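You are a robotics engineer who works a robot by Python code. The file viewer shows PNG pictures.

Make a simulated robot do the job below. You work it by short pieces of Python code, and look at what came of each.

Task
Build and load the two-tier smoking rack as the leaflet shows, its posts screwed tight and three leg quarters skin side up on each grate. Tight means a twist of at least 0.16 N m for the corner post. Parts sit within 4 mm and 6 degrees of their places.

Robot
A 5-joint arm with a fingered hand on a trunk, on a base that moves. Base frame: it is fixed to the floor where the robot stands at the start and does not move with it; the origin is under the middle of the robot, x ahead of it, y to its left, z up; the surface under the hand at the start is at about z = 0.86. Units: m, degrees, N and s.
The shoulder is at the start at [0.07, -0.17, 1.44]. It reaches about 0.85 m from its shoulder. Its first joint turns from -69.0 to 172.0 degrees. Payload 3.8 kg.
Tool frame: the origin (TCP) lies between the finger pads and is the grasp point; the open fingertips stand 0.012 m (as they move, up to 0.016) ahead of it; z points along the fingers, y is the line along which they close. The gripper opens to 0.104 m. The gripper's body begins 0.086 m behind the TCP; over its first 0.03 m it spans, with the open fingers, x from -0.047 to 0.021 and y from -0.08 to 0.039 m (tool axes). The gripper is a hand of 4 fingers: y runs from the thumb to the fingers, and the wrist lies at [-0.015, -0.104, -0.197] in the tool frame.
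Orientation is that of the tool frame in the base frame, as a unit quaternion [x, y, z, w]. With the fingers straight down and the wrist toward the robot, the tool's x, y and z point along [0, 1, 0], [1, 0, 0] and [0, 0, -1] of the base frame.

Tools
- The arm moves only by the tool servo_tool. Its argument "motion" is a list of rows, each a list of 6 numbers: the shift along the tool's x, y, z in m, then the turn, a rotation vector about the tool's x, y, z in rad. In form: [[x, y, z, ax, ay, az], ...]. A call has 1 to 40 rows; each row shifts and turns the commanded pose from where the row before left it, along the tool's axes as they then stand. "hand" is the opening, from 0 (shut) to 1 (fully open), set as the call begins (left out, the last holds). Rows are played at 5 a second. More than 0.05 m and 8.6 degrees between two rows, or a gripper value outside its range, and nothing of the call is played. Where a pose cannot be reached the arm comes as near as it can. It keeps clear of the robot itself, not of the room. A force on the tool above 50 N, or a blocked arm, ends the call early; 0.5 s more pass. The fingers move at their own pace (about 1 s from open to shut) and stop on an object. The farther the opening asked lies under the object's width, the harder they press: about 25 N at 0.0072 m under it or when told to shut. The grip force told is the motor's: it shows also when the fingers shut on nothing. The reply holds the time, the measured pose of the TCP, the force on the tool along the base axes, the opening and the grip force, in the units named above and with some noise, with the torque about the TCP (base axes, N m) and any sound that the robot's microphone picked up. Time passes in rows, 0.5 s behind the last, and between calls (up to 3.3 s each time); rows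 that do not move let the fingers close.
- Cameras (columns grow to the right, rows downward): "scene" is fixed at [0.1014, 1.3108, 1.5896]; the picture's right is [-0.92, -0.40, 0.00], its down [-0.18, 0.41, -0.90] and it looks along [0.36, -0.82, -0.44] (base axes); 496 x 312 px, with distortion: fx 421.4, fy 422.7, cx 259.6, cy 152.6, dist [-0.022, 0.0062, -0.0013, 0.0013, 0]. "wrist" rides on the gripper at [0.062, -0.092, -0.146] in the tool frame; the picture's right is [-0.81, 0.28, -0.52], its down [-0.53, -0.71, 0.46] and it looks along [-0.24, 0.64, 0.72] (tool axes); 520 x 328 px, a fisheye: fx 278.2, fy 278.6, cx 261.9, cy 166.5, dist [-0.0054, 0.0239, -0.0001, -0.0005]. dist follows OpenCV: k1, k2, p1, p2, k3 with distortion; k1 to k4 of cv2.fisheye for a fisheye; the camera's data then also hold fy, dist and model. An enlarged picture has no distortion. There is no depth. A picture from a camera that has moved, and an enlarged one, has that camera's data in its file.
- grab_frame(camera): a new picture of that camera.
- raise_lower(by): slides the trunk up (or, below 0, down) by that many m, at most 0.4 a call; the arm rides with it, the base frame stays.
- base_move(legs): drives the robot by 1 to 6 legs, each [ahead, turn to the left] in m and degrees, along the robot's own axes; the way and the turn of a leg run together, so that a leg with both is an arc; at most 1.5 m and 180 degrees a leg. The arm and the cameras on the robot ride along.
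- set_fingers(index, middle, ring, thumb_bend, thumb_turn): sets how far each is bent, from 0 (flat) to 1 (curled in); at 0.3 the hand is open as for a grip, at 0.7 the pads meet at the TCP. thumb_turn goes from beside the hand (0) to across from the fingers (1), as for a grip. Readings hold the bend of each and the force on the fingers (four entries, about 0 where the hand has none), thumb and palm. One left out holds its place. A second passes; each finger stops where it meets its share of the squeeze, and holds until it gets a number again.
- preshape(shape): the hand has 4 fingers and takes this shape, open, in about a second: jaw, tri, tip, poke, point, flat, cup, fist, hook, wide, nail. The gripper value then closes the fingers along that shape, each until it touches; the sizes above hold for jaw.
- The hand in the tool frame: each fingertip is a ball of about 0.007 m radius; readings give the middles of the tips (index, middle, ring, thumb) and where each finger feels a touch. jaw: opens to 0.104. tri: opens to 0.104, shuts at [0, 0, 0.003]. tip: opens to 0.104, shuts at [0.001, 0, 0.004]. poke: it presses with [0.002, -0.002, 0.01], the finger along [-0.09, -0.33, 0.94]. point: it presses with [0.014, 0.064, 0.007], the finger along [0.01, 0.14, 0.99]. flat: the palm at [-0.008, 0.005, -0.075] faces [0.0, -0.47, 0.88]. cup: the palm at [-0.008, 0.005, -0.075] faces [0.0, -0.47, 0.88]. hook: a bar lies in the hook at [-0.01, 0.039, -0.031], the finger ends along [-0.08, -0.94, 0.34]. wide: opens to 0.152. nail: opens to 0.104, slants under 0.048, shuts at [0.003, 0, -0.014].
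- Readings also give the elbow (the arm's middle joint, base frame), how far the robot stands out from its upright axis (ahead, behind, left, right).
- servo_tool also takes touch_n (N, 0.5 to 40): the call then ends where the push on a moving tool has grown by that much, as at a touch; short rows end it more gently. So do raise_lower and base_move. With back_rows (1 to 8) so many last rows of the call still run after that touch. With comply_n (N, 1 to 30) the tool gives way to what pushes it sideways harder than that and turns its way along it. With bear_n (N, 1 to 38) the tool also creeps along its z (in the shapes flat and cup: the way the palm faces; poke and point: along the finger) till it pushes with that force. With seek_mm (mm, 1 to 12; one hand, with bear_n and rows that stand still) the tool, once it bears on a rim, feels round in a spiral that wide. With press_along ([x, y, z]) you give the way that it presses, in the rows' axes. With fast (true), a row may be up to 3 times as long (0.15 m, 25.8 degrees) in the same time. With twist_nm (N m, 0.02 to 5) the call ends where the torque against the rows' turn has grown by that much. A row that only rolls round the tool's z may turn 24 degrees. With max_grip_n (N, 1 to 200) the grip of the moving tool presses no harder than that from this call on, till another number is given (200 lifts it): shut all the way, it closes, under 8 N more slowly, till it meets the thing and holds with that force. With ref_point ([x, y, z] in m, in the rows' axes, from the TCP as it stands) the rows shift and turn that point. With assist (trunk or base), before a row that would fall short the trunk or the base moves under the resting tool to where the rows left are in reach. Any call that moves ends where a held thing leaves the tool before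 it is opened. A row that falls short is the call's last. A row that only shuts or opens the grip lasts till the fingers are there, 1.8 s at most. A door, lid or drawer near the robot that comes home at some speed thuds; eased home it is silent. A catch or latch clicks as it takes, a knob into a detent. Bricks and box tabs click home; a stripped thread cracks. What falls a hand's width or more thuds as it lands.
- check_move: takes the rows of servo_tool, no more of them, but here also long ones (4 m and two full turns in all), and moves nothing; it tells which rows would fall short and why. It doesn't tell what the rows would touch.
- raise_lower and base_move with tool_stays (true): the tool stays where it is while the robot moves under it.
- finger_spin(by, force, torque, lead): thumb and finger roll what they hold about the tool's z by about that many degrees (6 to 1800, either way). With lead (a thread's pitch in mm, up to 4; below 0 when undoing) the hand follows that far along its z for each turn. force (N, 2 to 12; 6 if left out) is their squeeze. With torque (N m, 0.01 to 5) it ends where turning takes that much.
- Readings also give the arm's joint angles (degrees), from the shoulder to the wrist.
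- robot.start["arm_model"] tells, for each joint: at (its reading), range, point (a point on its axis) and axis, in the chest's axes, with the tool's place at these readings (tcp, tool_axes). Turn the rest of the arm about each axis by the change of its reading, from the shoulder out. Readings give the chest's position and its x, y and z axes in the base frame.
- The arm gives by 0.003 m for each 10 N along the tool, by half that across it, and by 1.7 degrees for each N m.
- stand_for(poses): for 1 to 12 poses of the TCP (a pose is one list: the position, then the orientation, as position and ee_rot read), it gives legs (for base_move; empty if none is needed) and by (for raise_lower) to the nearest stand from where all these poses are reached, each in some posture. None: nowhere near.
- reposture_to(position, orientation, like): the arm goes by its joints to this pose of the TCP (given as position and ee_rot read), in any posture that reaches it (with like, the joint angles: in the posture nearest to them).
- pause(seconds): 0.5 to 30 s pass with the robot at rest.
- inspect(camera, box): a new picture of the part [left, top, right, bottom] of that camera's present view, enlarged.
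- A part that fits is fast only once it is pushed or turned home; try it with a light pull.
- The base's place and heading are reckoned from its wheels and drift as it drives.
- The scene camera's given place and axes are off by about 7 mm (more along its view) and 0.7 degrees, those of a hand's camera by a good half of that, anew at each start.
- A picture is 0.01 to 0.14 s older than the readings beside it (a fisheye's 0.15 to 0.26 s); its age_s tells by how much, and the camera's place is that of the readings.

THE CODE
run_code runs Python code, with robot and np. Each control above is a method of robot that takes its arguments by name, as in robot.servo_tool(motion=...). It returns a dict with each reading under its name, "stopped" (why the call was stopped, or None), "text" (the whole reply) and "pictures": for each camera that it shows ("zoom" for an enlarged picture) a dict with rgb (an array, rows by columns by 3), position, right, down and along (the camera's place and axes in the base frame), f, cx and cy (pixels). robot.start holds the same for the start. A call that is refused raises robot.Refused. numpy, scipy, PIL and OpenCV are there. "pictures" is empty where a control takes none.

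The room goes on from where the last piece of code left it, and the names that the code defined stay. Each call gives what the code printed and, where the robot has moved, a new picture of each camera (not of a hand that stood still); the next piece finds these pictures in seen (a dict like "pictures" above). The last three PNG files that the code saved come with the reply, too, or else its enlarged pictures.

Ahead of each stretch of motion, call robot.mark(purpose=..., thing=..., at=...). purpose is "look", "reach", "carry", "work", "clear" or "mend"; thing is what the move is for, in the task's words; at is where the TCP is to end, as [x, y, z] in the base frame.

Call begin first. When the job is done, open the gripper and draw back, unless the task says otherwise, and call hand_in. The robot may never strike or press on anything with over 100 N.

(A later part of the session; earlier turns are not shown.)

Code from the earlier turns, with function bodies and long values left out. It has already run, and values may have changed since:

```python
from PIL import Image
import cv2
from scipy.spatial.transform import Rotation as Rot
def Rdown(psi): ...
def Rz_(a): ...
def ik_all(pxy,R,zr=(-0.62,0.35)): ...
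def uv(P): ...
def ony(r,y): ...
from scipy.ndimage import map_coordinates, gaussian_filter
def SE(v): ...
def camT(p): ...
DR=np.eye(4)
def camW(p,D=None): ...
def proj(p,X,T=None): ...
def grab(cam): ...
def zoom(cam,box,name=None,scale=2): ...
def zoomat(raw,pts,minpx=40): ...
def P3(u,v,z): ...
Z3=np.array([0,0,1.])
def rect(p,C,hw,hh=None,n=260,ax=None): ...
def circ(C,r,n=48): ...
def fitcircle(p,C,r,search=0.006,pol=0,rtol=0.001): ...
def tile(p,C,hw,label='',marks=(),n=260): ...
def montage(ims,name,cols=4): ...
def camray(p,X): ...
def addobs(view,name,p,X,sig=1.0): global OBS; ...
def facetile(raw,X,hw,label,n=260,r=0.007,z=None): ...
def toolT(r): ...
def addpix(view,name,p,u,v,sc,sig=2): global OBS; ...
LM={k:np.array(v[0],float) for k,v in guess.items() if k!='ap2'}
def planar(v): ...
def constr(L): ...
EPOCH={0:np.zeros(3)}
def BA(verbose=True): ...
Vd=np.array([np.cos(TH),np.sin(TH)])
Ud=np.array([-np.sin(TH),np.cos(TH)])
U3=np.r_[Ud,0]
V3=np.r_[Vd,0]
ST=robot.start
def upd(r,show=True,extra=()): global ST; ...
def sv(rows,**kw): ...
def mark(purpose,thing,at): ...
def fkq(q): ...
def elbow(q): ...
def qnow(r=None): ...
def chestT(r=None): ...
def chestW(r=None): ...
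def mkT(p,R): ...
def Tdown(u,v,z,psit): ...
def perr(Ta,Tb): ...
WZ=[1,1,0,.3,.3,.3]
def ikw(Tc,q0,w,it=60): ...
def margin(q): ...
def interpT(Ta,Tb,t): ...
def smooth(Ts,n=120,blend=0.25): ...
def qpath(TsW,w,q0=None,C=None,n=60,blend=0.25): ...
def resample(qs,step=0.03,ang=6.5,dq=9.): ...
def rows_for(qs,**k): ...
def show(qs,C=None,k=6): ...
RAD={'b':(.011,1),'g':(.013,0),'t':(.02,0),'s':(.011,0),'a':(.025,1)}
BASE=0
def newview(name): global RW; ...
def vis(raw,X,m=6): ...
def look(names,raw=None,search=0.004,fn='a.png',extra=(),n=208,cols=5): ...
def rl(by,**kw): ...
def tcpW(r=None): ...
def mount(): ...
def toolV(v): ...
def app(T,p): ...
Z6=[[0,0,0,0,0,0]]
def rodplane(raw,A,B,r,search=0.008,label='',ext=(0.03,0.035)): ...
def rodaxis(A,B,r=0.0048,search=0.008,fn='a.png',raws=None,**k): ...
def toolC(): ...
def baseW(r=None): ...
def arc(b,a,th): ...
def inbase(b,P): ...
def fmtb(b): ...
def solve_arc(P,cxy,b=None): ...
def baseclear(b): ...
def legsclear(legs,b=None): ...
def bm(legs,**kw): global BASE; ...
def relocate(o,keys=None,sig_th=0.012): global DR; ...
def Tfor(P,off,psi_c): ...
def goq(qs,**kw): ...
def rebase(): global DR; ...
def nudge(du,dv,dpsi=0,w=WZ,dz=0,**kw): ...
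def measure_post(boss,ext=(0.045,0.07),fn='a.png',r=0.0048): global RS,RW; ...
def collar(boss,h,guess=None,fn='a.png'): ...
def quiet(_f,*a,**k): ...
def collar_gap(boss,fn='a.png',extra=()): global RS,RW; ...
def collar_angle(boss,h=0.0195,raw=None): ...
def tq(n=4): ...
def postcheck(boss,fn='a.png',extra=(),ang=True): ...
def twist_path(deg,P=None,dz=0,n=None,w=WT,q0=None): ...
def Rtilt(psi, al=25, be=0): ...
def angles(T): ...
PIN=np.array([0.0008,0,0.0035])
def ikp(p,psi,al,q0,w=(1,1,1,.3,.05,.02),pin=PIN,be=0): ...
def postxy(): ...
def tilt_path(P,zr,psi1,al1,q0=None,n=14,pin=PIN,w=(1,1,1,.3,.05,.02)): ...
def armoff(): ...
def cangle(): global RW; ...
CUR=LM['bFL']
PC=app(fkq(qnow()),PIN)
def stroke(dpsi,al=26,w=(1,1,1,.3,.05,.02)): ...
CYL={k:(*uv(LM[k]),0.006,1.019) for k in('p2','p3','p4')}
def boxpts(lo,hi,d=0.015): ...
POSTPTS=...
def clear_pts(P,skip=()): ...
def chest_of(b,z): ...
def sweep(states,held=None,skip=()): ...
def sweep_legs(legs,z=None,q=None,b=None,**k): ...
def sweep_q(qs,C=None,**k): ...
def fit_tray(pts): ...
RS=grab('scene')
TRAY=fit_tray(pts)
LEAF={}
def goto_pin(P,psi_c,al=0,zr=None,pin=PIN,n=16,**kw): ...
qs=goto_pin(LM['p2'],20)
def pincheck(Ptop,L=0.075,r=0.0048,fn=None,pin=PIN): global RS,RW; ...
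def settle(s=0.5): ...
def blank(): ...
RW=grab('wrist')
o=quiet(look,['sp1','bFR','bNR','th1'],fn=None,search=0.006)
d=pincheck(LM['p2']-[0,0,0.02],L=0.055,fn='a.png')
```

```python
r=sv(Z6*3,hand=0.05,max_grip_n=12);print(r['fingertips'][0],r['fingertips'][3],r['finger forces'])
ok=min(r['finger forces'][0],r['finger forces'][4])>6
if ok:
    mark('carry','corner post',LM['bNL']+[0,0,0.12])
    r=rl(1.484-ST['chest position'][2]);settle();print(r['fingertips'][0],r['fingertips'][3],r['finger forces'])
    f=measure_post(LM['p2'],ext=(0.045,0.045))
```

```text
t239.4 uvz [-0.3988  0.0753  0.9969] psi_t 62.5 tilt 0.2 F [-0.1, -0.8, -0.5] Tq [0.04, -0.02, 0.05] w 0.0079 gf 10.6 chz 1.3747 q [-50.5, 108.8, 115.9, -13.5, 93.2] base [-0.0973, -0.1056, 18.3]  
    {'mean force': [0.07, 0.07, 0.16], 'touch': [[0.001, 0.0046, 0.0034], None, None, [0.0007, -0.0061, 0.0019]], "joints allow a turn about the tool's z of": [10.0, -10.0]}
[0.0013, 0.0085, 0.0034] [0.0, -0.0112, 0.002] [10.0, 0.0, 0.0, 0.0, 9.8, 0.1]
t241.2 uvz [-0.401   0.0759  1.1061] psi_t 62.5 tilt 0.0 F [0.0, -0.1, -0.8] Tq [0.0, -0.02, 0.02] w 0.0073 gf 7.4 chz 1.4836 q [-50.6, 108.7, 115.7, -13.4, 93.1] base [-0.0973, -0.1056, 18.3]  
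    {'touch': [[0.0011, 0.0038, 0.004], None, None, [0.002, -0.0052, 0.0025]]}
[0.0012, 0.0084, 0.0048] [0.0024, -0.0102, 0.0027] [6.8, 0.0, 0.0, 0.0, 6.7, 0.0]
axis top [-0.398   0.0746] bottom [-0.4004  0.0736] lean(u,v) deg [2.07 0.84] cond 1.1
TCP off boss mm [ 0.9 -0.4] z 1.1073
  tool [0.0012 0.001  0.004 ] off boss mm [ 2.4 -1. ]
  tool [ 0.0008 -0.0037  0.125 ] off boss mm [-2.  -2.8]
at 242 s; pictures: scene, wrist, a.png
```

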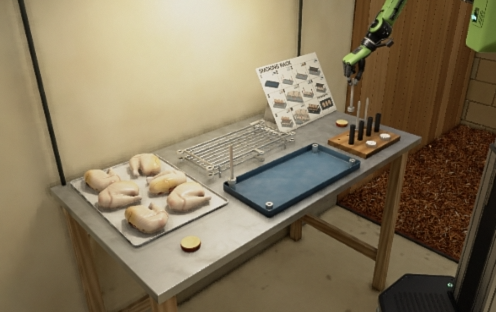

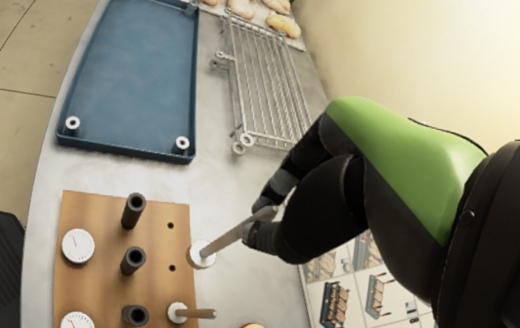

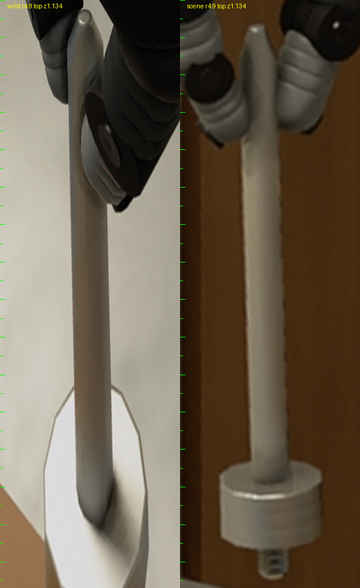

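```python
del CYL['p2'];HELD=POSTPTS
r=sv(Z6*1,hand=0,max_grip_n=11)
cxy=app(fkq(qnow()),[0.001,-0.003,0.12])[:2]
leg,b,e=solve_arc(LM['bNL'],cxy);sweep_legs([leg])
r=bm([leg]);settle(0.8)
RW=grab('wrist');o=look(['bNL','ap1'],search=0.02,fn='a.png',n=260)
```

```text
t242.5 uvz [-0.3999  0.0765  1.1061] psi_t 62.5 tilt 0.0 F [0.6, 0.3, -1.4] Tq [0.01, -0.03, -0.01] w 0.0067 gf 11.1 chz 1.4836 q [-50.6, 108.8, 115.8, -13.4, 93.2] base [-0.0973, -0.1056, 18.3]  
    {'mean force': [0.38, 0.04, -1.7], 'touch': [[0.0026, 0.0044, 0.0039], None, None, [0.0018, -0.0063, 0.0036]], "joints allow a turn about the tool's z of": [10.0, -10.0]}
  legs [[0.211, 53.311]] -> uv [-0.2326 -0.393 ] head_t 96.1 base/column clear [0.0519 0.103 ]
  clearance [('held', 'p3', 0.041), ('held', 'sp2', 0.045), ('held', 'sp1', 0.053), ('held', 'sp3', 0.067)]
t245.7 uvz [ 0.2035 -0.0715  1.1066] psi_t 114.2 tilt 0.2 F [0.4, -1.0, -1.1] Tq [0.01, 0.02, -0.01] w 0.0059 gf 11.0 chz 1.4849 q [-50.8, 109.1, 115.5, -12.8, 93.1] base [0.0515, 0.0374, 69.6]  
    {'touch': [[0.0016, 0.0029, 0.0036], None, None, [0.0011, -0.0053, 0.0031]]}
uv [-0.2319 -0.3926] head_t 94.0
bNL d(u,v) mm [-11.1   9.7] r 10.9 sc 1.23
ap1 d(u,v) mm [-7.7 -2.5] r 25.4 sc 0.34
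at 246 s; pictures: scene, wrist, a.png
```

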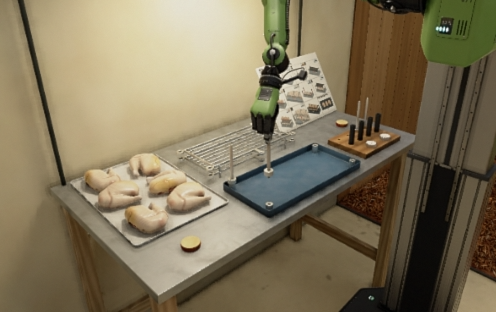

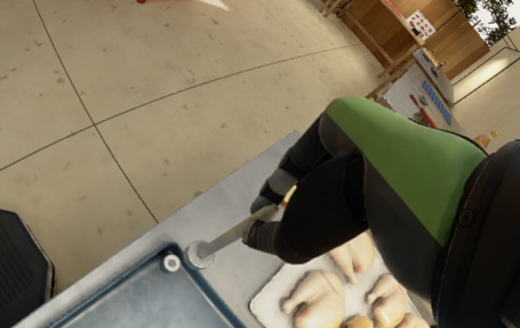

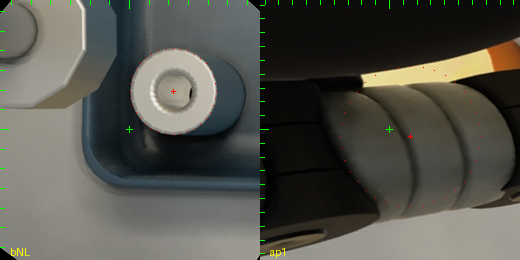

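```python
def edge_angle(A,B,search=0.006,raw=None,pol=0):
    """angle (deg, ccw) of the seen straight edge against the line A-B, and its offset at the middle"""
    raw=raw or RW;ax=(B-A)/np.linalg.norm(B-A);ex=np.cross(Z3,ax);L=np.linalg.norm(B-A);M=(A+B)/2;hw=search+0.002
    z=zoomat(raw,np.array([P+s*hw*ex for P in(A,B) for s in(-1,1)]));n=int(2*hw/0.0002);res=2*hw/n
    img=rect(z,M,hw,L/2,n=n,ax=(ex,ax));g=gaussian_filter(img.astype(float),(3,1,0));gx=np.gradient(g,axis=1)
    G=np.linalg.norm(gx,axis=2) if not pol else np.clip(gx.sum(2)*pol,0,None)
    m=len(img);ys=np.linspace(2,m-3,80);t=np.linspace(0,1,80);s=np.arange(-search,search,0.0001);a,b=np.meshgrid(s,s)
    x=(n-1)/2+(a[...,None]*(1-t)+b[...,None]*t)/res;sc=map_coordinates(G,[ys+0*x,x],order=1).mean(-1);i=np.unravel_index(sc.argmax(),sc.shape)
    return np.degrees((b[i]-a[i])/L),(a[i]+b[i])/2
def turnabout(P,deg):
    global DR
    R=Rz_(np.radians(deg));DR=mkT(np.r_[(P-R@P)[:2],0],R)@DR;EPOCH[BASE]=np.r_[DR[:2,3],np.arctan2(DR[1,0],DR[0,0])]
def trayP(u,v,z): c,s=np.cos(TRAY[2]),np.sin(TRAY[2]);return P3(TRAY[0]+c*u+s*v,TRAY[1]-s*u+c*v,z)
relocate(o,['bNL'])
a,off=edge_angle(trayP(0.2,-0.1145,0.888),trayP(0.09,-0.1145,0.888),pol=-1);print(a,off)
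turnabout(LM['bNL'],-a)
f=measure_post(LM['bNL'],fn='a.png',ext=(0.045,0.045))
```

```text
reloc shift mm [-4.5 14. ] deg 0.00 res mm [0. 0.]
-1.6667863131078537 0.0018000000000000203
axis top [ 0.2132 -0.0837] bottom [ 0.2105 -0.0827] lean(u,v) deg [ 2.31 -0.88] cond 2.0
TCP off boss mm [1.4 6.9] z 1.1075
  tool [0.0016 0.0009 0.004 ] off boss mm [1.5 5.1]
  tool [ 0.0019 -0.0035  0.125 ] off boss mm [-3.4  7. ]
at 246 s; pictures: a.png
```

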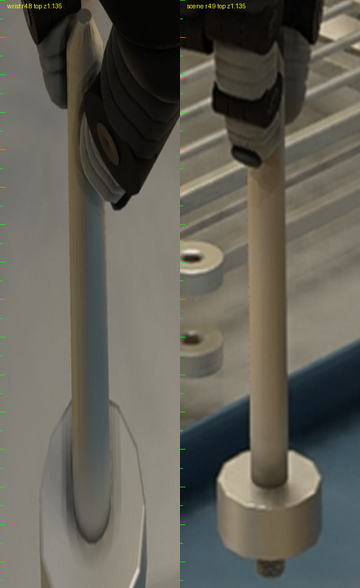

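```python
def plumb_over(f,boss,frac=1.0,maxtilt=4,**kw):
    TT=toolC();a=f(TT[2,3]-0.004);b=f(TT[2,3]-0.125);ax=(a-b)/np.linalg.norm(a-b)
    w=np.cross(ax,Z3)*frac;R=Rot.from_rotvec(w).as_matrix()
    T=chestW()@fkq(qnow());off=b-TT[:3,3]            # stud relative to the TCP
    p=T[:3,3]+(np.r_[boss[:2],b[2]]-R@off-TT[:3,3])
    qs=qpath([mkT(p,R@T[:3,:3])],WZ,n=10)
    return goq(qs,step=0.004,ang=1.2,**kw)
r=plumb_over(f,LM['bNL'])
r=rl(0.895+0.009+0.127-tcpW()[2,3]);settle(0.8)
f=measure_post(LM['bNL'],fn='b.png');Cn=collar(LM['bNL'],toolC()[2,3]-0.1005-0.895)
```

```text
t247.4 uvz [ 0.2116 -0.0857  1.1105] psi_t 115.9 tilt 1.8 F [0.2, -1.4, -1.6] Tq [-0.01, -0.02, 0.0] w 0.0058 gf 10.8 chz 1.4859 q [-49.3, 105.8, 117.0, -14.0, 90.1] base [0.0514, 0.0374, 69.6]  
    {'touch': [[0.002, 0.0042, 0.0041], None, None, [0.0023, -0.0048, 0.0031]], "joints allow a turn about the tool's z of": [0.0, -10.0]}
t248.9 uvz [ 0.2132 -0.0866  1.0306] psi_t 115.9 tilt 2.2 F [-1.0, -0.6, -0.9] Tq [-0.01, 0.04, 0.01] w 0.0057 gf 11.3 chz 1.406 q [-49.1, 105.5, 117.1, -14.1, 89.8] base [0.0515, 0.0374, 69.6]  
    {'touch': [[0.0019, 0.0038, 0.0047], None, None, [0.0029, -0.0051, 0.0033]]}
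axis top [ 0.2104 -0.0886] bottom [ 0.21   -0.0888] lean(u,v) deg [0.35 0.11] cond 2.0
TCP off boss mm [0.5 3.2] z 1.0313
  tool [ 0.0035 -0.001   0.004 ] off boss mm [-1.8  0.4]
  tool [ 0.0043 -0.0062  0.1248] off boss mm [-2.5  0.2]
collar off boss mm [-1.5  0.4] r 13.6
at 250 s; pictures: scene, wrist, b.png, a.png
```

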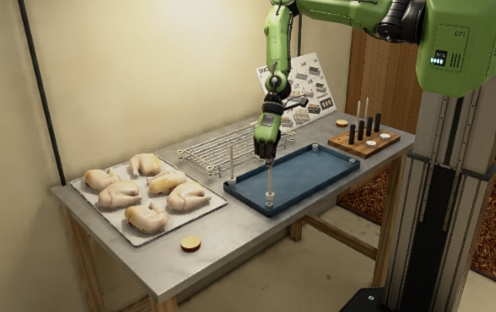

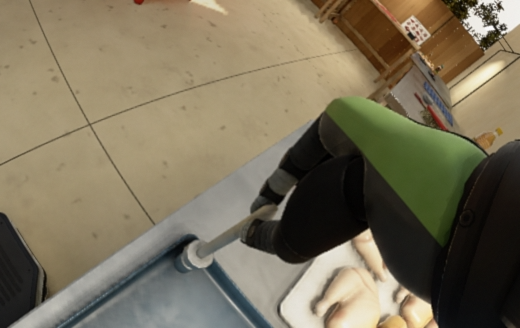

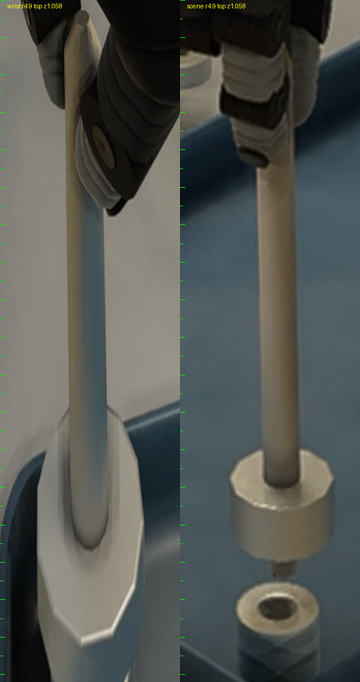

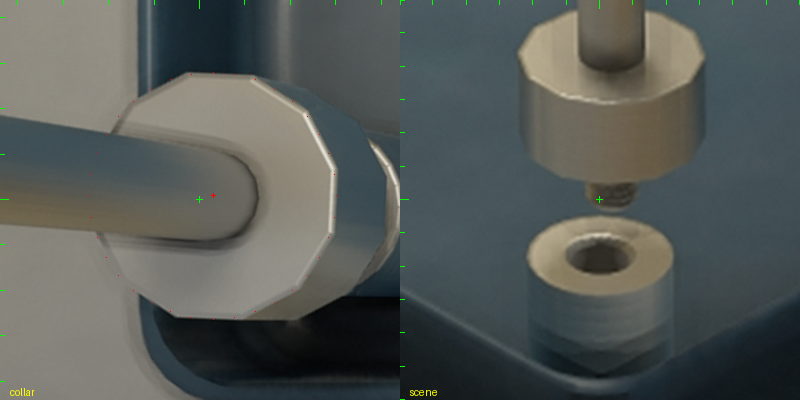

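```python
r=nudge(0.0021,0.0,step=0.001,tail=Z6*2);settle()
f=measure_post(LM['bNL'],fn=None);e=uv(f(0.9))-uv(LM['bNL'])
if np.linalg.norm(e)<0.0014:
    r=rl(-0.02,touch_n=2.5);settle();print(ST.get('touch'),ST['mean force'])
    f=measure_post(LM['bNL'],fn=None)
im0=collar_gap(LM['bNL'])
```

```text
t251.2 uvz [ 0.2153 -0.086   1.0299] psi_t 116.1 tilt 2.1 F [0.6, -0.1, -1.4] Tq [0.02, -0.02, 0.04] w 0.0056 gf 11.2 chz 1.406 q [-49.1, 105.9, 116.9, -13.8, 90.2] base [0.0514, 0.0374, 69.6]  
    {'mean force': [0.44, 0.26, -1.42], 'touch': [[0.0019, 0.004, 0.0042], None, None, [0.0018, -0.0054, 0.0022]], "joints allow a turn about the tool's z of": [0.0, -10.0]}
axis top [ 0.2122 -0.0874] bottom [ 0.2115 -0.0873] lean(u,v) deg [ 0.64 -0.07] cond 2.0
TCP off boss mm [1.9 3.8] z 1.0329
  tool [ 0.0028 -0.0008  0.004 ] off boss mm [0.1 1.6]
  tool [ 0.0034 -0.0064  0.1248] off boss mm [-1.2  1.8]
at 252 s; pictures: scene, wrist, a.png
```

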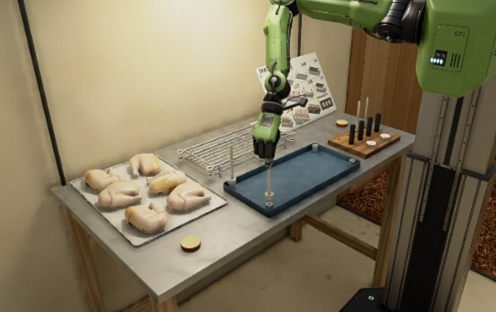

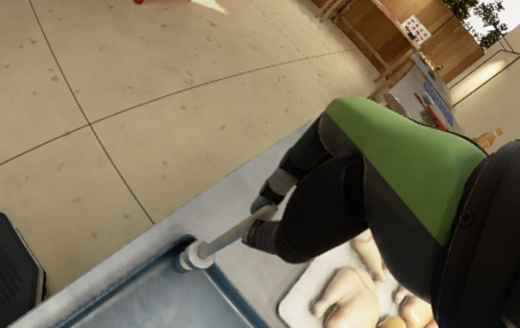

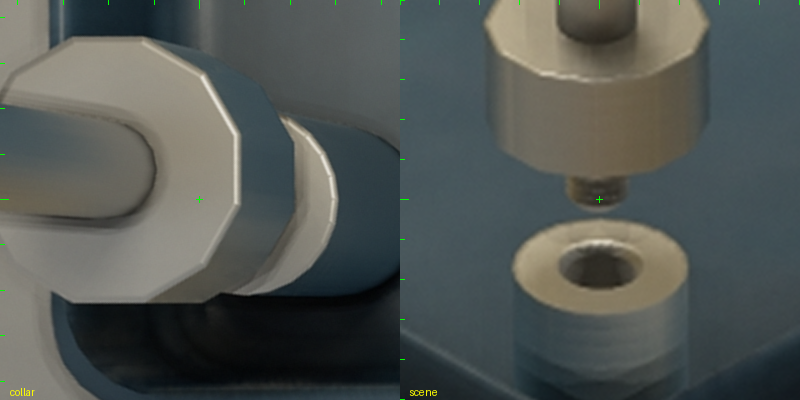

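```python
def fitarc(raw,C,r,a0,a1,search=0.003,pol=1):
    """circle of known radius from the arc a0..a1 (deg, direction angle in the world)"""
    z=zoomat(raw,circ(C,r+search+0.004),minpx=30);n=300;hw=r+search+0.003;res=2*hw/n
    img=rect(z,C,hw,n=n);g=gaussian_filter(np.sqrt(img.astype(float).mean(2)),1.2);gy,gx=np.gradient(g)
    t=np.radians(np.linspace(a0,a1,60));d=np.c_[np.cos(t),np.sin(t)];ct,st=-d@Ud,-d@Vd
    s=np.arange(-search,search,0.0001)/res;cx,cy=np.meshgrid(s+(n-1)/2,s+(n-1)/2);X=cx[...,None]+r/res*ct;Y=cy[...,None]+r/res*st
    D=-(map_coordinates(gx,[Y,X],order=1)*ct+map_coordinates(gy,[Y,X],order=1)*st);D=D*pol if pol else abs(D)
    sc=(np.sign(D)*np.sqrt(abs(D))).mean(-1);i=np.unravel_index(sc.argmax(),sc.shape)
    return z,C-(cx[i]-(n-1)/2)*res*U3-(cy[i]-(n-1)/2)*res*V3
def stud_error(boss,fn='a.png'):
    global RW,RS
    RW=grab('wrist');RS=grab('scene');d=camW(RW)[:3,3]-boss;a=np.degrees(np.arctan2(d[1],d[0]))
    z,Cn=fitarc(RW,boss,0.011,a-70,a+70);im=tile(z,boss,0.017,'boss',[(Cn,0.011)],n=300)
    relocate({'k':(z,Cn)},['k']) if LM.update(k=boss) is None else 0
    LM.pop('k');TT=toolC()
    f=rodaxis(app(TT,[0.002,-0.002,0.018]),app(TT,[0.002,-0.002,0.085]),fn=None)
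    e=uv(f(TT[2,3]-0.125))-uv(boss);print('  stud off mm',np.round(e*1e3,1),'post in tool',app(np.linalg.inv(TT),f(TT[2,3]-0.004)),'z %.4f'%TT[2,3])
    im2,_=facetile(RS,boss+[0,0,0.01],0.025,'scene',n=300,r=0);montage([im,im2],fn);return f,e
f,e=stud_error(LM['bNL'])
```

```text
reloc shift mm [-1.2 -1.3] deg 0.00 res mm [ 0. -0.]
axis top [ 0.2125 -0.0878] bottom [ 0.212  -0.0877] lean(u,v) deg [ 0.43 -0.1 ] cond 2.0
  stud off mm [-0.5  1.4] post in tool [0.0017 0.0008 0.004 ] z 1.0329
at 252 s; pictures: a.png
```

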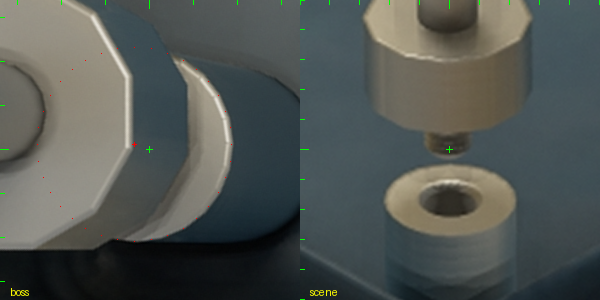

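```python
r=nudge(-e[0],-e[1],step=0.001)
r=rl(-0.02,touch_n=2.5);settle();print(ST.get('touch'),ST['mean force'])
f=measure_post(LM['bNL'],fn=None)
im0=collar_gap(LM['bNL'])
```

```text
t252.7 uvz [ 0.2141 -0.0891  1.0341] psi_t 115.9 tilt 2.1 F [0.1, -0.2, -0.6] Tq [-0.04, -0.02, -0.03] w 0.0056 gf 10.7 chz 1.406 q [-49.0, 106.4, 117.2, -14.2, 90.7] base [0.0514, 0.0374, 69.6]  
    {'touch': [[0.0026, 0.0042, 0.0045], None, None, [0.0018, -0.0061, 0.0031]], "joints allow a turn about the tool's z of": [0.0, -10.0]}
t254.7 uvz [ 0.2132 -0.0871  1.0164] psi_t 115.9 tilt 2.1 F [0.3, -0.2, -0.1] Tq [-0.02, -0.01, -0.01] w 0.0053 gf 10.2 chz 1.3876 q [-49.1, 106.3, 117.1, -14.0, 90.6] base [0.0514, 0.0374, 69.6] STOP: the force on the tool changed by as much as was asked; the commanded pose is now the measured one
    {'touch': [[0.0024, 0.0035, 0.0048], None, None, [0.0019, -0.0062, 0.0034]]}
[[0.0014, 0.0037, 0.0041], None, None, [0.0019, -0.0058, 0.0033]] [-0.61, -0.86, -1.7]
axis top [ 0.2132 -0.0896] bottom [ 0.2131 -0.0896] lean(u,v) deg [ 0.09 -0.02] cond 2.0
TCP off boss mm [0.2 0.9] z 1.0170
  tool [0.001  0.0011 0.004 ] off boss mm [ 0.9 -0.6]
  tool [ 0.0013 -0.0033  0.125 ] off boss mm [ 0.7 -0.5]
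at 255 s; pictures: scene, wrist, a.png
```

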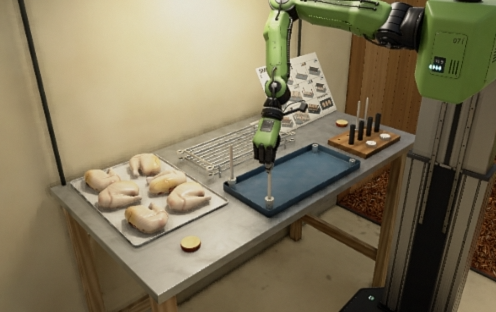

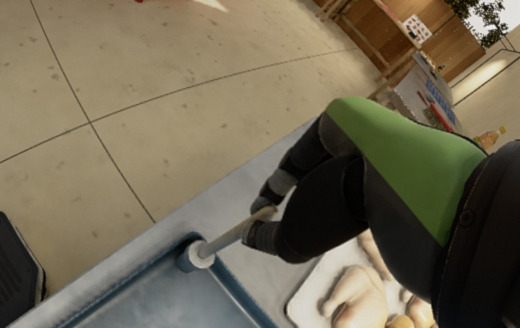

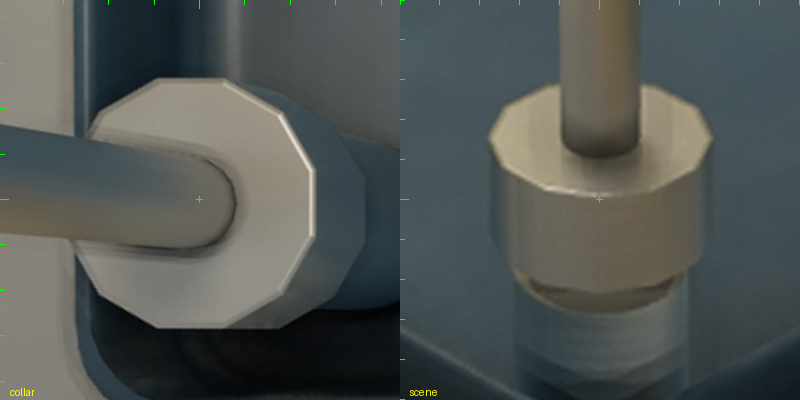

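```python
mark('work','corner post',LM['bNL']+[0,0,0.117]);HELD=np.zeros((0,3))
r=upd(robot.finger_spin(by=1800,force=12,lead=1.1),extra=('fingertips',))
im,f=postcheck(LM['bNL'],extra=[im0],ang=False)
```

```text
t275.6 uvz [ 0.2131 -0.089   1.0161] psi_t 115.9 tilt 2.1 F [-0.2, -0.2, 0.4] Tq [0.04, 0.0, -0.02] w 0.0035 gf 10.7 chz 1.3879 q [-49.0, 106.4, 117.3, -14.2, 90.7] base [0.0514, 0.0374, 69.6] STOP: the wrist has no room to roll
    {'mean force': [0.17, -0.6, 0.09], 'fingertips': [[0.001, 0.0065, 0.0041], [-0.0078, -0.0026, -0.058], [-0.0249, -0.0042, -0.0646], [0.0, -0.0116, 0.0032]], 'touch': [[0.0021, 0.0029, 0.0038], None, None, [0.0009, -0.0066, 0.0031]], 'fingers rolled': 268.0, 'strokes': 7}
axis top [ 0.2124 -0.0888] bottom [ 0.2121 -0.0889] lean(u,v) deg [0.22 0.03] cond 2.0
  post in tool [ 0.0009 -0.0002  0.004 ] tcp z 1.0154 angle
at 276 s; pictures: scene, wrist, a.png
```

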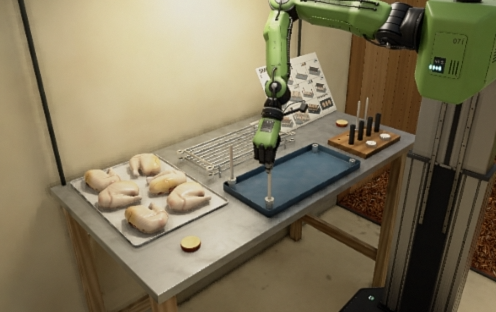

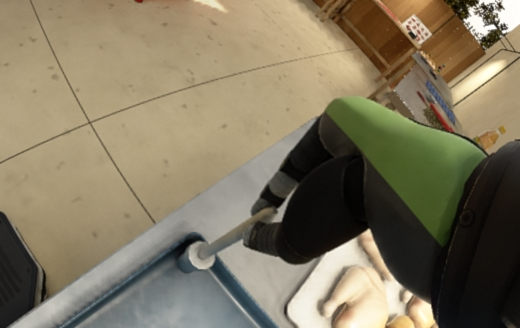

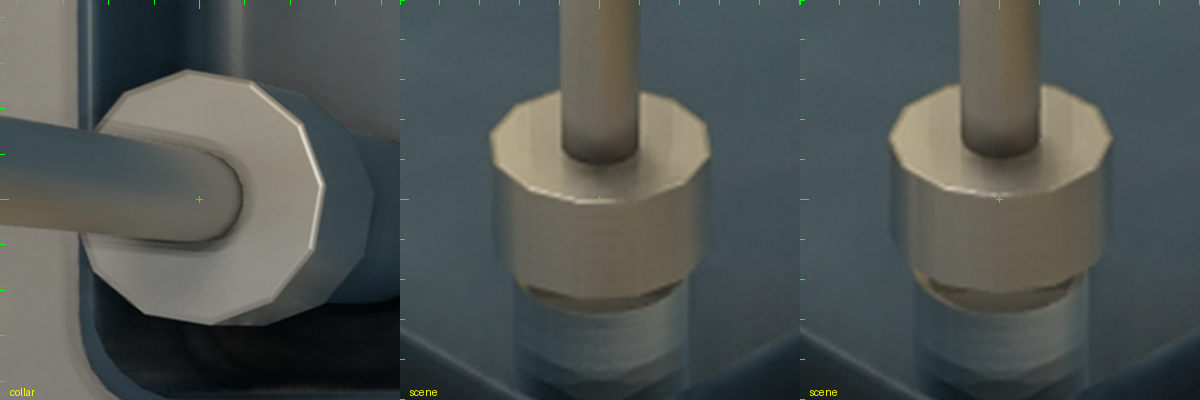

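```python
def sunk(im_ref,im):
    a=cv2.Sobel(gaussian_filter(np.array(im_ref).astype(np.float32).mean(2),1.5),cv2.CV_32F,0,1);b=cv2.Sobel(gaussian_filter(np.array(im).astype(np.float32).mean(2),1.5),cv2.CV_32F,0,1)
    m=cv2.matchTemplate(b[110:260,157:243],a[120:205,160:240],cv2.TM_CCOEFF_NORMED);y,x=np.unravel_index(m.argmax(),m.shape)
    d=CUR-camW(RS)[:3,3];ce=np.hypot(d[0],d[1])/np.linalg.norm(d)
    return (y-10)*0.125/ce,round(float(m.max()),2)
def spin_home(boss,im_ref,maxcalls=5):
    last=sunk(im_ref,collar_gap(boss))[0]
    for i in range(maxcalls):
        by=int(np.clip((5.05-last)*360+90,150,1800))
        r=upd(robot.finger_spin(by=by,force=12,lead=1.0));im=collar_gap(boss,extra=[im_ref]);s,c=sunk(im_ref,im);print('  sunk %.2f mm'%s,c)
        if s>4.8 or s-last<0.15: break
        last=s
    return s
CUR=LM['bNL'];print(sunk(im0,im))
s=spin_home(LM['bNL'],im0)
```

```text
(np.float64(1.0441683933508525), 0.93)
t306.6 uvz [ 0.2126 -0.0893  1.0162] psi_t 115.9 tilt 2.1 F [1.0, -1.0, 0.2] Tq [-0.01, -0.01, -0.01] w 0.0053 gf 10.7 chz 1.3879 q [-49.0, 106.4, 117.4, -14.3, 90.8] base [0.0514, 0.0374, 69.6] STOP: the wrist has no room to roll
    {'mean force': [1.04, -1.24, 0.03], 'touch': [[0.0023, 0.0027, 0.0041], None, None, [0.0009, -0.0052, 0.0032]], 'fingers rolled': 540.0, 'strokes': 12}
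  sunk 2.98 mm 0.97
t317.6 uvz [ 0.2144 -0.0868  1.0157] psi_t 115.9 tilt 2.1 F [-0.6, 1.8, -0.1] Tq [-0.01, -0.01, 0.0] w 0.0089 gf 11.3 chz 1.3881 q [-49.0, 106.2, 117.0, -14.0, 90.5] base [0.0514, 0.0374, 69.6] STOP: the wrist has no room to roll
    {'mean force': [1.58, 0.25, 0.07], 'touch': [[0.0024, 0.0031, 0.0027], None, None, [0.0008, -0.0062, 0.0019]], 'fingers rolled': 73.0, 'strokes': 2}
  sunk 3.28 mm 0.91
t329.9 uvz [ 0.2142 -0.0877  1.0158] psi_t 115.9 tilt 2.1 F [-0.3, 0.7, -0.3] Tq [-0.02, 0.02, 0.01] w 0.0012 gf 5.0 chz 1.3878 q [-49.0, 106.4, 117.0, -14.0, 90.7] base [0.0515, 0.0374, 69.6] STOP: the wrist has no room to roll
    {'mean force': [0.38, 0.58, 0.14], 'touch': [[0.0013, 0.0027, 0.0039], None, None, [-0.0005, -0.0061, 0.0041]], 'fingers rolled': 119.0, 'strokes': 3}
  sunk 3.88 mm 0.94
t356.2 uvz [ 0.2121 -0.0871  1.0143] psi_t 115.9 tilt 2.1 F [0.4, -0.2, -0.4] Tq [-0.03, 0.0, 0.0] w 0.0093 gf 0.0 chz 1.3878 q [-49.1, 106.2, 117.0, -14.0, 90.5] base [0.0514, 0.0374, 69.6]  
    {'fingers rolled': 513.0, 'strokes': 13}
  sunk 4.92 mm 0.89
at 356 s; pictures: scene, wrist, a.png
```

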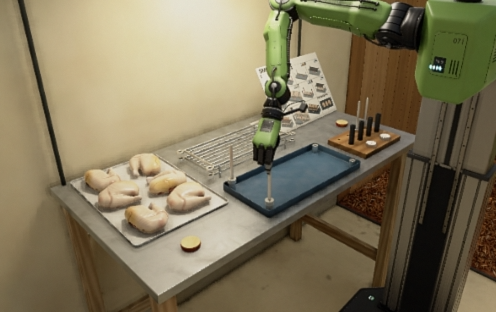

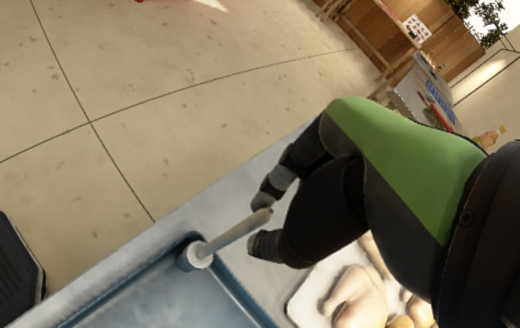

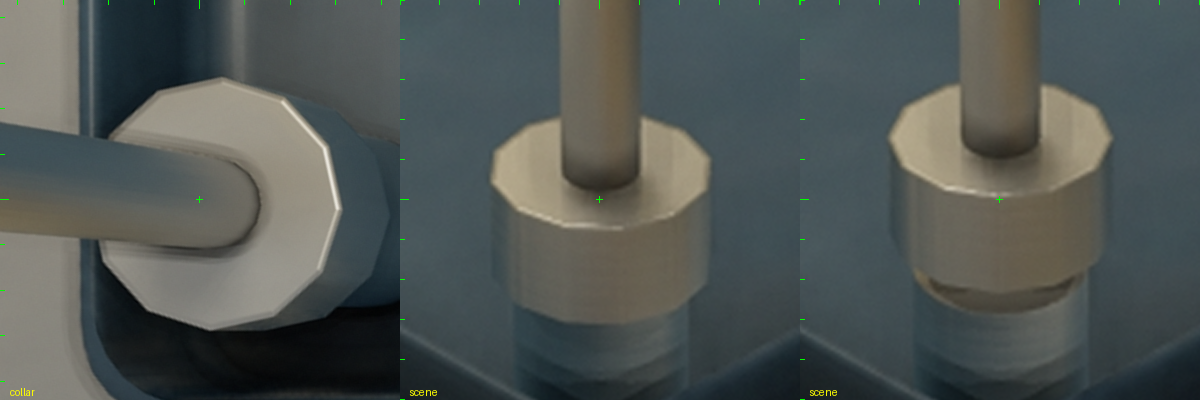

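```python
def to_collar(boss,f,psi0=-10):
    global RW,RS,CUR
    CUR=boss;P=f(0.95)-armoff();cxy=inbase(baseW(),P)
    zs=[min(ik_all(np.array(cxy)-(Rtilt(p,26)@PIN)[:2],Rtilt(p,26),(-.55,-.2)),key=lambda s:abs(s[1][1]-95))[0] for p in(psi0,psi0-10,psi0-20)];print('  z_rel',np.round(zs,4))
    zr=np.mean(zs)-0.0028
    qs=tilt_path(P,zr,psi0,26,w=(1,1,1,.3,.1,.1));sweep_q(qs)
    C=chestW();C[2,3]=0.9025-zr;sweep([(C,qs[-1])],skip=('tray','bNL','bNR','bFR'))
    return qs
def down_to_collar(boss):
    global RW,RS
    settle();RW=grab('wrist');RS=grab('scene');TT=toolC()
    f=rodaxis(boss+[0,0,0.12],boss+[0,0,0.06],ext=(0.02,0.02),search=0.006,fn=None)
    pin=app(TT,PIN);d=f(pin[2])-pin;print('  post - pinch mm',np.round([1e3*d@U3,1e3*d@V3],1))
    if np.hypot(*d[:2])>0.002: nudge(d@U3,d@V3,step=0.002);pin=app(tcpW(),PIN)
    r=rl(0.9025+0.02-pin[2])
    r=rl(0.9025-app(tcpW(),PIN)[2],touch_n=4);settle()
    RW=grab('wrist');print('  pin z %.4f'%app(toolC(),PIN)[2])
    im2,_=facetile(grab('scene'),boss+[0,0,0.04],0.08,'scene',n=400,r=0);z=zoom('wrist',[200,160,330,290]);montage([Image.fromarray(z['rgb']).resize((400,400)),im2],'a.png')
qs=to_collar(LM['bNL'],f if False else measure_post(LM['bNL'],fn=None))
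r=goq(qs,hand=0.45,max_grip_n=22,tail=Z6)
down_to_collar(LM['bNL'])
```

```text
axis top [ 0.2128 -0.0893] bottom [ 0.2126 -0.0893] lean(u,v) deg [0.13 0.04] cond 2.0
TCP off boss mm [-0.5  1.8] z 1.0162
  tool [0.0014 0.0016 0.0041] off boss mm [ 0.5 -0.2]
  tool [ 0.0017 -0.0028  0.125 ] off boss mm [ 0.2 -0.3]
  z_rel [-0.3756 -0.3763 -0.3693]
  end err mm [ 0.8  0.4 -0.9] angles [-10.   -0.1  26.1] [-46.  95. 113.  -9. 119.] margin 17
  clearance [('hand', 'meat', 0.073), ('arm', 'PFL', 0.09), ('hand', 'bNL', 0.09), ('hand', 'tray', 0.093)]
  clearance [('hand', 'table', 0.01), ('hand', 'meat', 0.023), ('arm', 'PFL', 0.066), ('hand', 'PFL', 0.07)]
t358.7 uvz [ 0.2138 -0.0867  1.0147] psi_t 85.7 tilt 26.2 F [-1.4, 0.5, -0.6] Tq [-0.01, 0.02, 0.0] w 0.0452 gf 0.1 chz 1.3879 q [-46.5, 95.2, 112.8, -8.8, 119.7] base [0.0514, 0.0374, 69.6]  
    {"joints allow a turn about the tool's z of": [10.0, 0.0]}
axis top [ 0.2132 -0.0897] bottom [ 0.2131 -0.0898] lean(u,v) deg [0.08 0.19] cond 2.4
  post - pinch mm [-1.9  1.2]
t360.3 uvz [ 0.2123 -0.0874  1.012 ] psi_t 85.7 tilt 26.2 F [-0.7, -0.1, -0.5] Tq [0.01, 0.02, 0.01] w 0.0452 gf 0.1 chz 1.3878 q [-46.7, 94.7, 112.6, -8.6, 119.1] base [0.0514, 0.0374, 69.6]  
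    {"joints allow a turn about the tool's z of": [10.0, 0.0]}
t361.8 uvz [ 0.2136 -0.087   0.9262] psi_t 85.6 tilt 26.2 F [-0.8, 0.5, 0.4] Tq [0.0, -0.01, 0.0] w 0.0452 gf 0.1 chz 1.3019 q [-46.6, 94.8, 112.6, -8.6, 119.3] base [0.0514, 0.0374, 69.6]  
t363.6 uvz [ 0.2129 -0.0878  0.9048] psi_t 85.7 tilt 26.2 F [0.0, 0.5, 0.6] Tq [0.02, 0.01, 0.02] w 0.0452 gf 0.0 chz 1.2816 q [-46.7, 94.7, 112.7, -8.7, 119.2] base [0.0514, 0.0374, 69.6]  
  pin z 0.9030
at 364 s; pictures: scene, wrist, a.png
```

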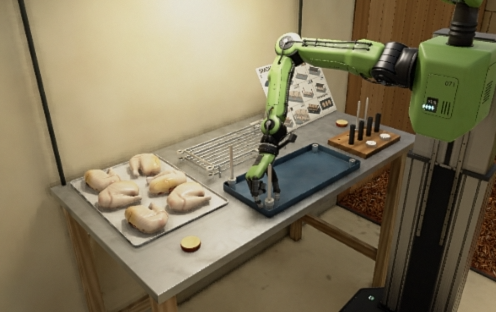

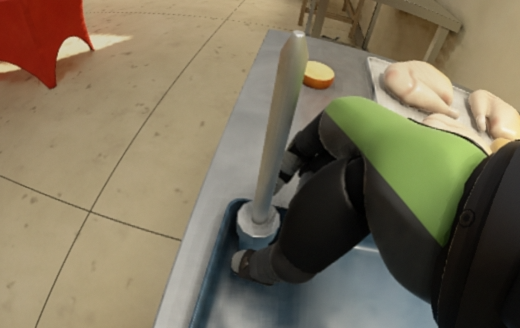

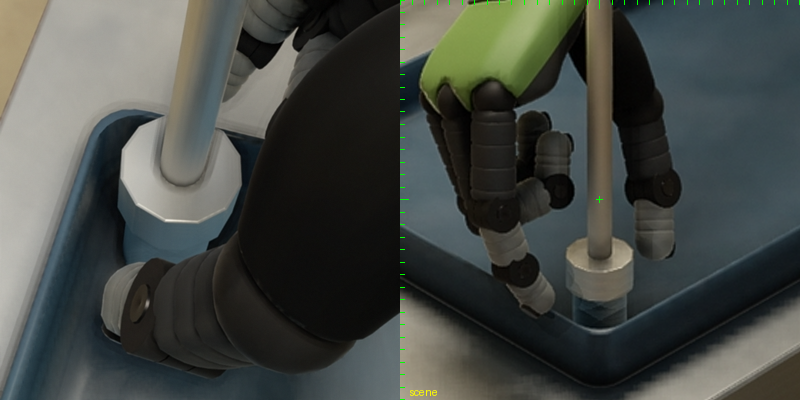

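```python
def tighten(dpsi=-24,nm=0.22):
    global PC
    r=sv(Z6*2,hand=0,max_grip_n=22);a0=cangle();PC=app(fkq(qnow()),PIN)
    r=goq(stroke(dpsi),ang=1.6,twist_nm=nm);t=tq(3);print('  torque',r['wrist_torque'][2],t,'collar',a0,cangle());blank();return t
t=tighten()
```

```text
t365.6 uvz [ 0.2126 -0.0869  0.9034] psi_t 85.5 tilt 26.1 F [-0.1, -2.5, -0.1] Tq [-0.02, 0.02, 0.0] w 0.0196 gf 19.9 chz 1.2817 q [-46.7, 94.6, 112.7, -8.8, 119.1] base [0.0514, 0.0374, 69.6]  
    {'mean force': [-0.09, -0.36, 0.17], 'touch': [[0.0026, 0.0135, 0.004], None, None, [0.0002, -0.0147, 0.0034]], "joints allow a turn about the tool's z of": [10.0, 0.0]}
  end err mm [-0.3 -0.2  0.3] angles [-34.1   0.4  31.3]
t369.6 uvz [ 0.2116 -0.0857  0.9046] psi_t 61.9 tilt 31.2 F [-2.2, 1.0, -0.1] Tq [-0.01, -0.05, 0.1] w 0.018 gf 21.9 chz 1.282 q [-42.6, 81.5, 121.7, -31.3, 125.9] base [0.0514, 0.0374, 69.6]  
    {'touch': [[0.0001, 0.0119, 0.0041], None, None, [0.0004, -0.0154, 0.003]], "joints allow a turn about the tool's z of": [0.0, 0.0]}
  torque 0.1 [-1.48    0.6633 -0.21   -0.01   -0.0233  0.0933] collar (3, np.float64(1.43)) (22, np.float64(1.42))
at 371 s; pictures: scene, wrist, z.png
```

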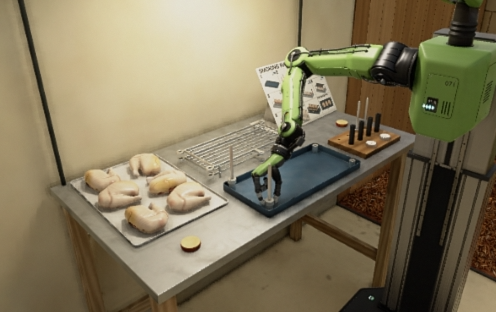

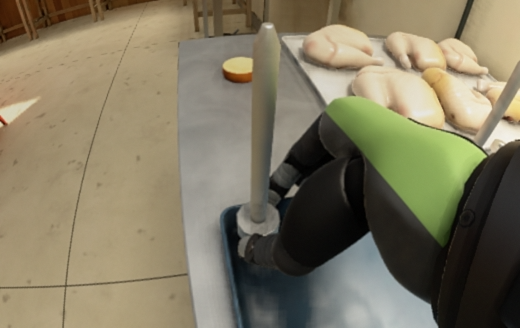

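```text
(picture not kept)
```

```python
qs=stroke(-13,al=31);print(qs[-1].round(),sweep_q(qs,skip=('tray','bNL','table')))
r=goq(qs,ang=1.6,twist_nm=0.14);t=tq(3);print('  torque',r['wrist_torque'][2],t,'collar',cangle());blank()
```

```text
end err mm [-0.2 -0.1  0.1] angles [-46.7   0.6  35.4]
  clearance [('hand', 'meat', 0.032), ('hand', 'PFL', 0.034), ('arm', 'PFL', 0.085), ('arm', 'meat', 0.099)]
[-38.  69. 125. -43. 124.] 0.031933889229425555
t373.9 uvz [ 0.2111 -0.0861  0.9047] psi_t 49.4 tilt 35.7 F [-1.9, 0.2, -0.9] Tq [-0.06, 0.01, 0.15] w 0.0179 gf 21.7 chz 1.282 q [-38.1, 69.8, 125.2, -42.3, 125.2] base [0.0514, 0.0374, 69.6]  
    {'touch': [[0.0003, 0.0123, 0.0044], None, None, [-0.0011, -0.0157, 0.0026]], "joints allow a turn about the tool's z of": [0.0, 0.0]}
  torque 0.15 [-2.49   -0.56    0.26   -0.03   -0.0133  0.1733] collar (0, np.float64(1.39))
at 375 s; pictures: scene, wrist, z.png
```

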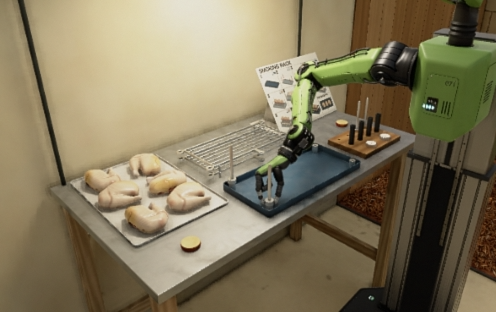

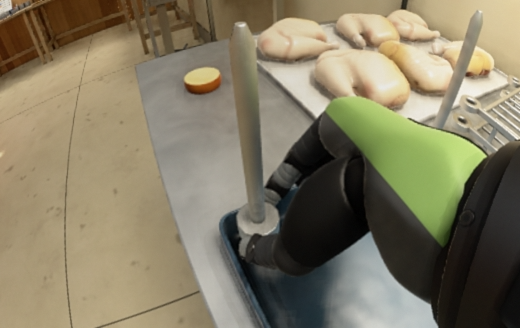

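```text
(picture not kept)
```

```python
qs=stroke(-9,al=35);c=sweep_q(qs,skip=('tray','bNL','table'));print(qs[-1].round())
if c>0.015:
    r=goq(qs,ang=1.6,twist_nm=0.09);t=tq(4);print('  torque',r['wrist_torque'][2],t,'collar',cangle())
blank()
```

```text
end err mm [-0. -0. -0.] angles [-55.5   0.3  36.3]
  clearance [('hand', 'PFL', 0.038), ('hand', 'meat', 0.041), ('arm', 'PFL', 0.099), ('hand', 'grates', 0.111)]
[-33.  60. 128. -54. 121.]
t377.9 uvz [ 0.2107 -0.0875  0.905 ] psi_t 40.3 tilt 36.1 F [-1.1, -2.4, 0.4] Tq [-0.01, 0.0, 0.25] w 0.018 gf 22.1 chz 1.2819 q [-33.1, 59.5, 128.2, -53.9, 120.2] base [0.0514, 0.0374, 69.6]  
    {'touch': [[-0.0001, 0.0135, 0.0045], None, None, [-0.0011, -0.0153, 0.0038]], "joints allow a turn about the tool's z of": [0.0, 0.0]}
  torque 0.25 [ 0.165  -2.46    0.1275 -0.035  -0.0075  0.255 ] collar (7, np.float64(1.33))
at 380 s; pictures: scene, wrist, z.png
```

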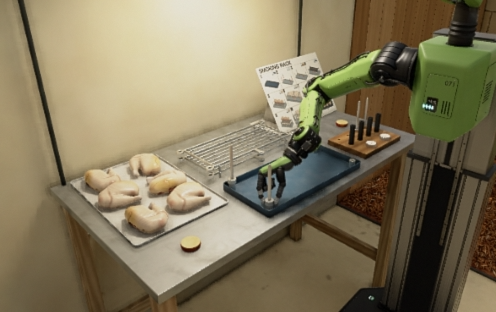

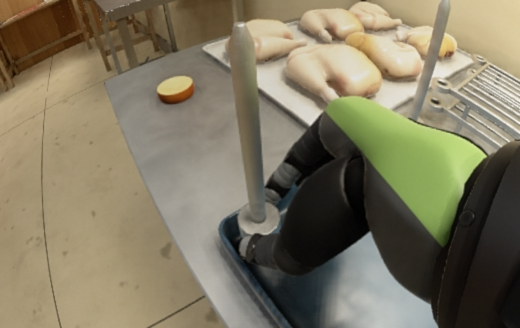

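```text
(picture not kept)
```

```python
mark('clear','corner post',LM['bNL']+[0,0,0.2])
r=sv(Z6*1,hand=0.4)
CYL['PNL']=(*uv(LM['bNL']),0.006,1.031);del CYL['bNL']
r=rl(1.485-ST['chest position'][2])
leg,b,e=solve_arc(LM['p3'],(0.41,-0.35));b=sweep_legs([leg])
q_=ik_all((0.41,-0.35),Rdown(20),(-.5,-.2))[0][1]
l2,b2,e=solve_arc(LM['bNR'],(0.41,-0.35),b);sweep_legs([l2],b=b,q=q_,held=POSTPTS,skip=('p3',))
```

```text
t381.6 uvz [ 0.2103 -0.0872  0.9047] psi_t 39.8 tilt 36.2 F [1.0, 0.7, -0.5] Tq [-0.01, -0.03, -0.02] w 0.0396 gf 0.0 chz 1.2819 q [-32.7, 59.0, 128.3, -54.4, 120.0] base [0.0514, 0.0374, 69.6]  
    {'mean force': [0.02, -0.87, -0.64], "joints allow a turn about the tool's z of": [0.0, 0.0]}
t384.5 uvz [ 0.21   -0.0855  1.1061] psi_t 39.6 tilt 36.1 F [-0.3, 0.0, 0.7] Tq [0.04, 0.05, 0.02] w 0.0396 gf 0.0 chz 1.4834 q [-32.9, 59.3, 128.3, -54.3, 120.3] base [0.0514, 0.0374, 69.6]  
  legs [[-0.134, -67.578]] -> uv [-0.3442 -0.45  ] head_t 28.1 base/column clear [0.0742 0.1021]
  clearance [('hand', 'PNL', 0.048), ('hand', 'p3', 0.051), ('hand', 'p4', 0.055), ('hand', 'PFL', 0.067)]
  legs [[-0.169, 41.318]] -> uv [-0.4684 -0.5589] head_t 69.4 base/column clear [0.0989 0.2749]
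  clearance [('held', 'sp1', 0.013), ('held', 'sp2', 0.029), ('held', 'p4', 0.04), ('held', 'sp3', 0.042)]
at 385 s; pictures: scene, wrist
```

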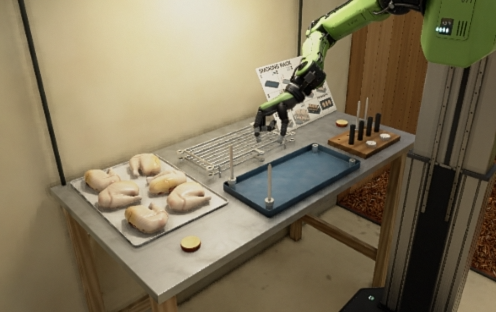

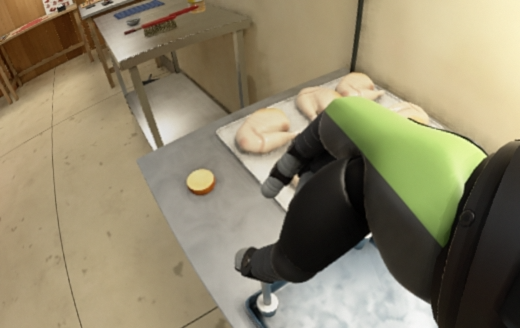

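```python
def reloc(names,search=0.018,minsc=0.7,fn='a.png',sig_th=0.02):
    global RW
    RW=grab('wrist');ims=[];out={}
    for k in names:
        C=LM[k]
        if not vis(RW,C,12): continue
        r,pol=RAD[k[0]] if k!='tab' else (.011,0)
        z=zoomat(RW,circ(C,r+search+0.004),minpx=30);Cn,rn,sc=fitcircle(z,C,r,search=search,pol=pol,rtol=0.0004)
        ims.append(tile(z,Cn,r+0.006,'%s %.2f'%(k,sc),[(Cn,rn)],n=130))
        if sc>minsc: out[k]=(z,Cn)
    # keep the largest set that agrees in its distances
    ks=list(out)
    if len(ks)>2:
        good=lambda a,b: abs(np.linalg.norm(out[a][1]-out[b][1])-np.linalg.norm(LM[a]-LM[b]))<0.003
        n={a:sum(good(a,b) for b in ks if b!=a) for a in ks};ks=[a for a in ks if n[a]>=max(n.values())/2+0.1]
    print('  using',ks)
    if ks: relocate(out,ks,sig_th=sig_th)
    if fn and ims: montage(ims,fn,8)
    return out
mark('reach','corner post',LM['p3']+[0,0,0.06])
leg,b,e=solve_arc(LM['p3'],(0.42,-0.345));r=bm([leg]);settle()
o=reloc(['bFR','bNR','sp1','sp2','sp3','gNR','th1'],search=0.025)
```

```text
t387.7 uvz [-0.4623  0.0683  1.1084] psi_t -26.7 tilt 36.4 F [-1.0, -0.6, 0.7] Tq [-0.03, -0.01, 0.01] w 0.0396 gf 0.1 chz 1.4837 q [-33.1, 59.9, 128.4, -54.2, 120.9] base [-0.0651, -0.0452, 2.8]  
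uv [-0.3609 -0.4578] head_t 29.0
  using ['bFR', 'gNR']
reloc shift mm [-0.9 -6. ] deg -0.76 res mm [-0.2 -0.1  0.2  0.1]
at 388 s; pictures: scene, wrist, a.png
```

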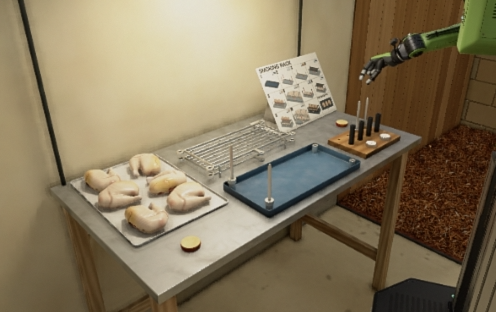

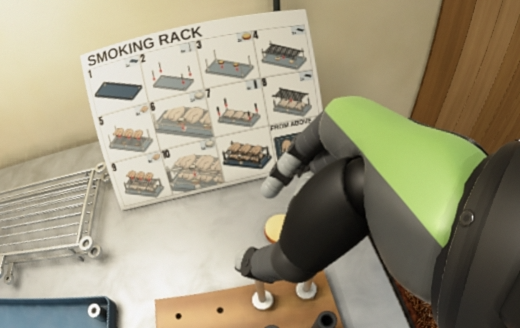

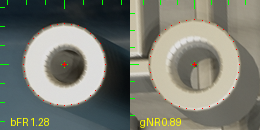

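```python
for k,bx in {'all2':[75,5,330,215],'3b':[198,28,256,86],'4b':[250,18,312,80],'5b':[100,108,160,168],'6b':[148,90,214,150],'7b':[205,78,268,138],'9b':[110,155,172,210],'10b':[160,140,228,200],'11b':[214,124,278,184],'12b':[262,110,322,175]}.items(): LEAF[k]=zoom('wrist',bx)
montage([Image.fromarray(LEAF[k]['rgb']) for k in('4b','11b','12b')],'b.png')
qs=goto_pin(LM['p3'],20,n=30);show(qs,k=4);c=sweep_q(qs)
if c>0.02:
    r=goq(qs,hand=0.3,ang=7.5,dq=10,tail=Z6);settle()
    o=reloc(['sp1','sp2','sp3','bFR','bNR','th1','th2'],search=0.006);d=pincheck(LM['p3'])
```

```text
PATH WARNING res 0.1400 margin -0.7 jump 36.4
  uvz [-0.468   0.067   1.1088] psi_t -28 tilt 36 [-33.  60. 128. -54. 121.]
  uvz [-0.4064 -0.056   1.116 ] psi_t -3 tilt 27 [-41.  47. 145. -57.  86.]
  uvz [-0.4629  0.0738  1.1194] psi_t 22 tilt 13 [-45.  97. 121. -25. 109.]
  uvz [-0.4602  0.0774  1.1179] psi_t 48 tilt 0 [-50. 112. 116. -13.  96.]
  clearance [('arm', 'sp4', -0.011), ('hand', 'p3', 0.0), ('hand', 'p4', 0.0), ('hand', 'sp3', 0.0)]
at 388 s; pictures: b.png
```

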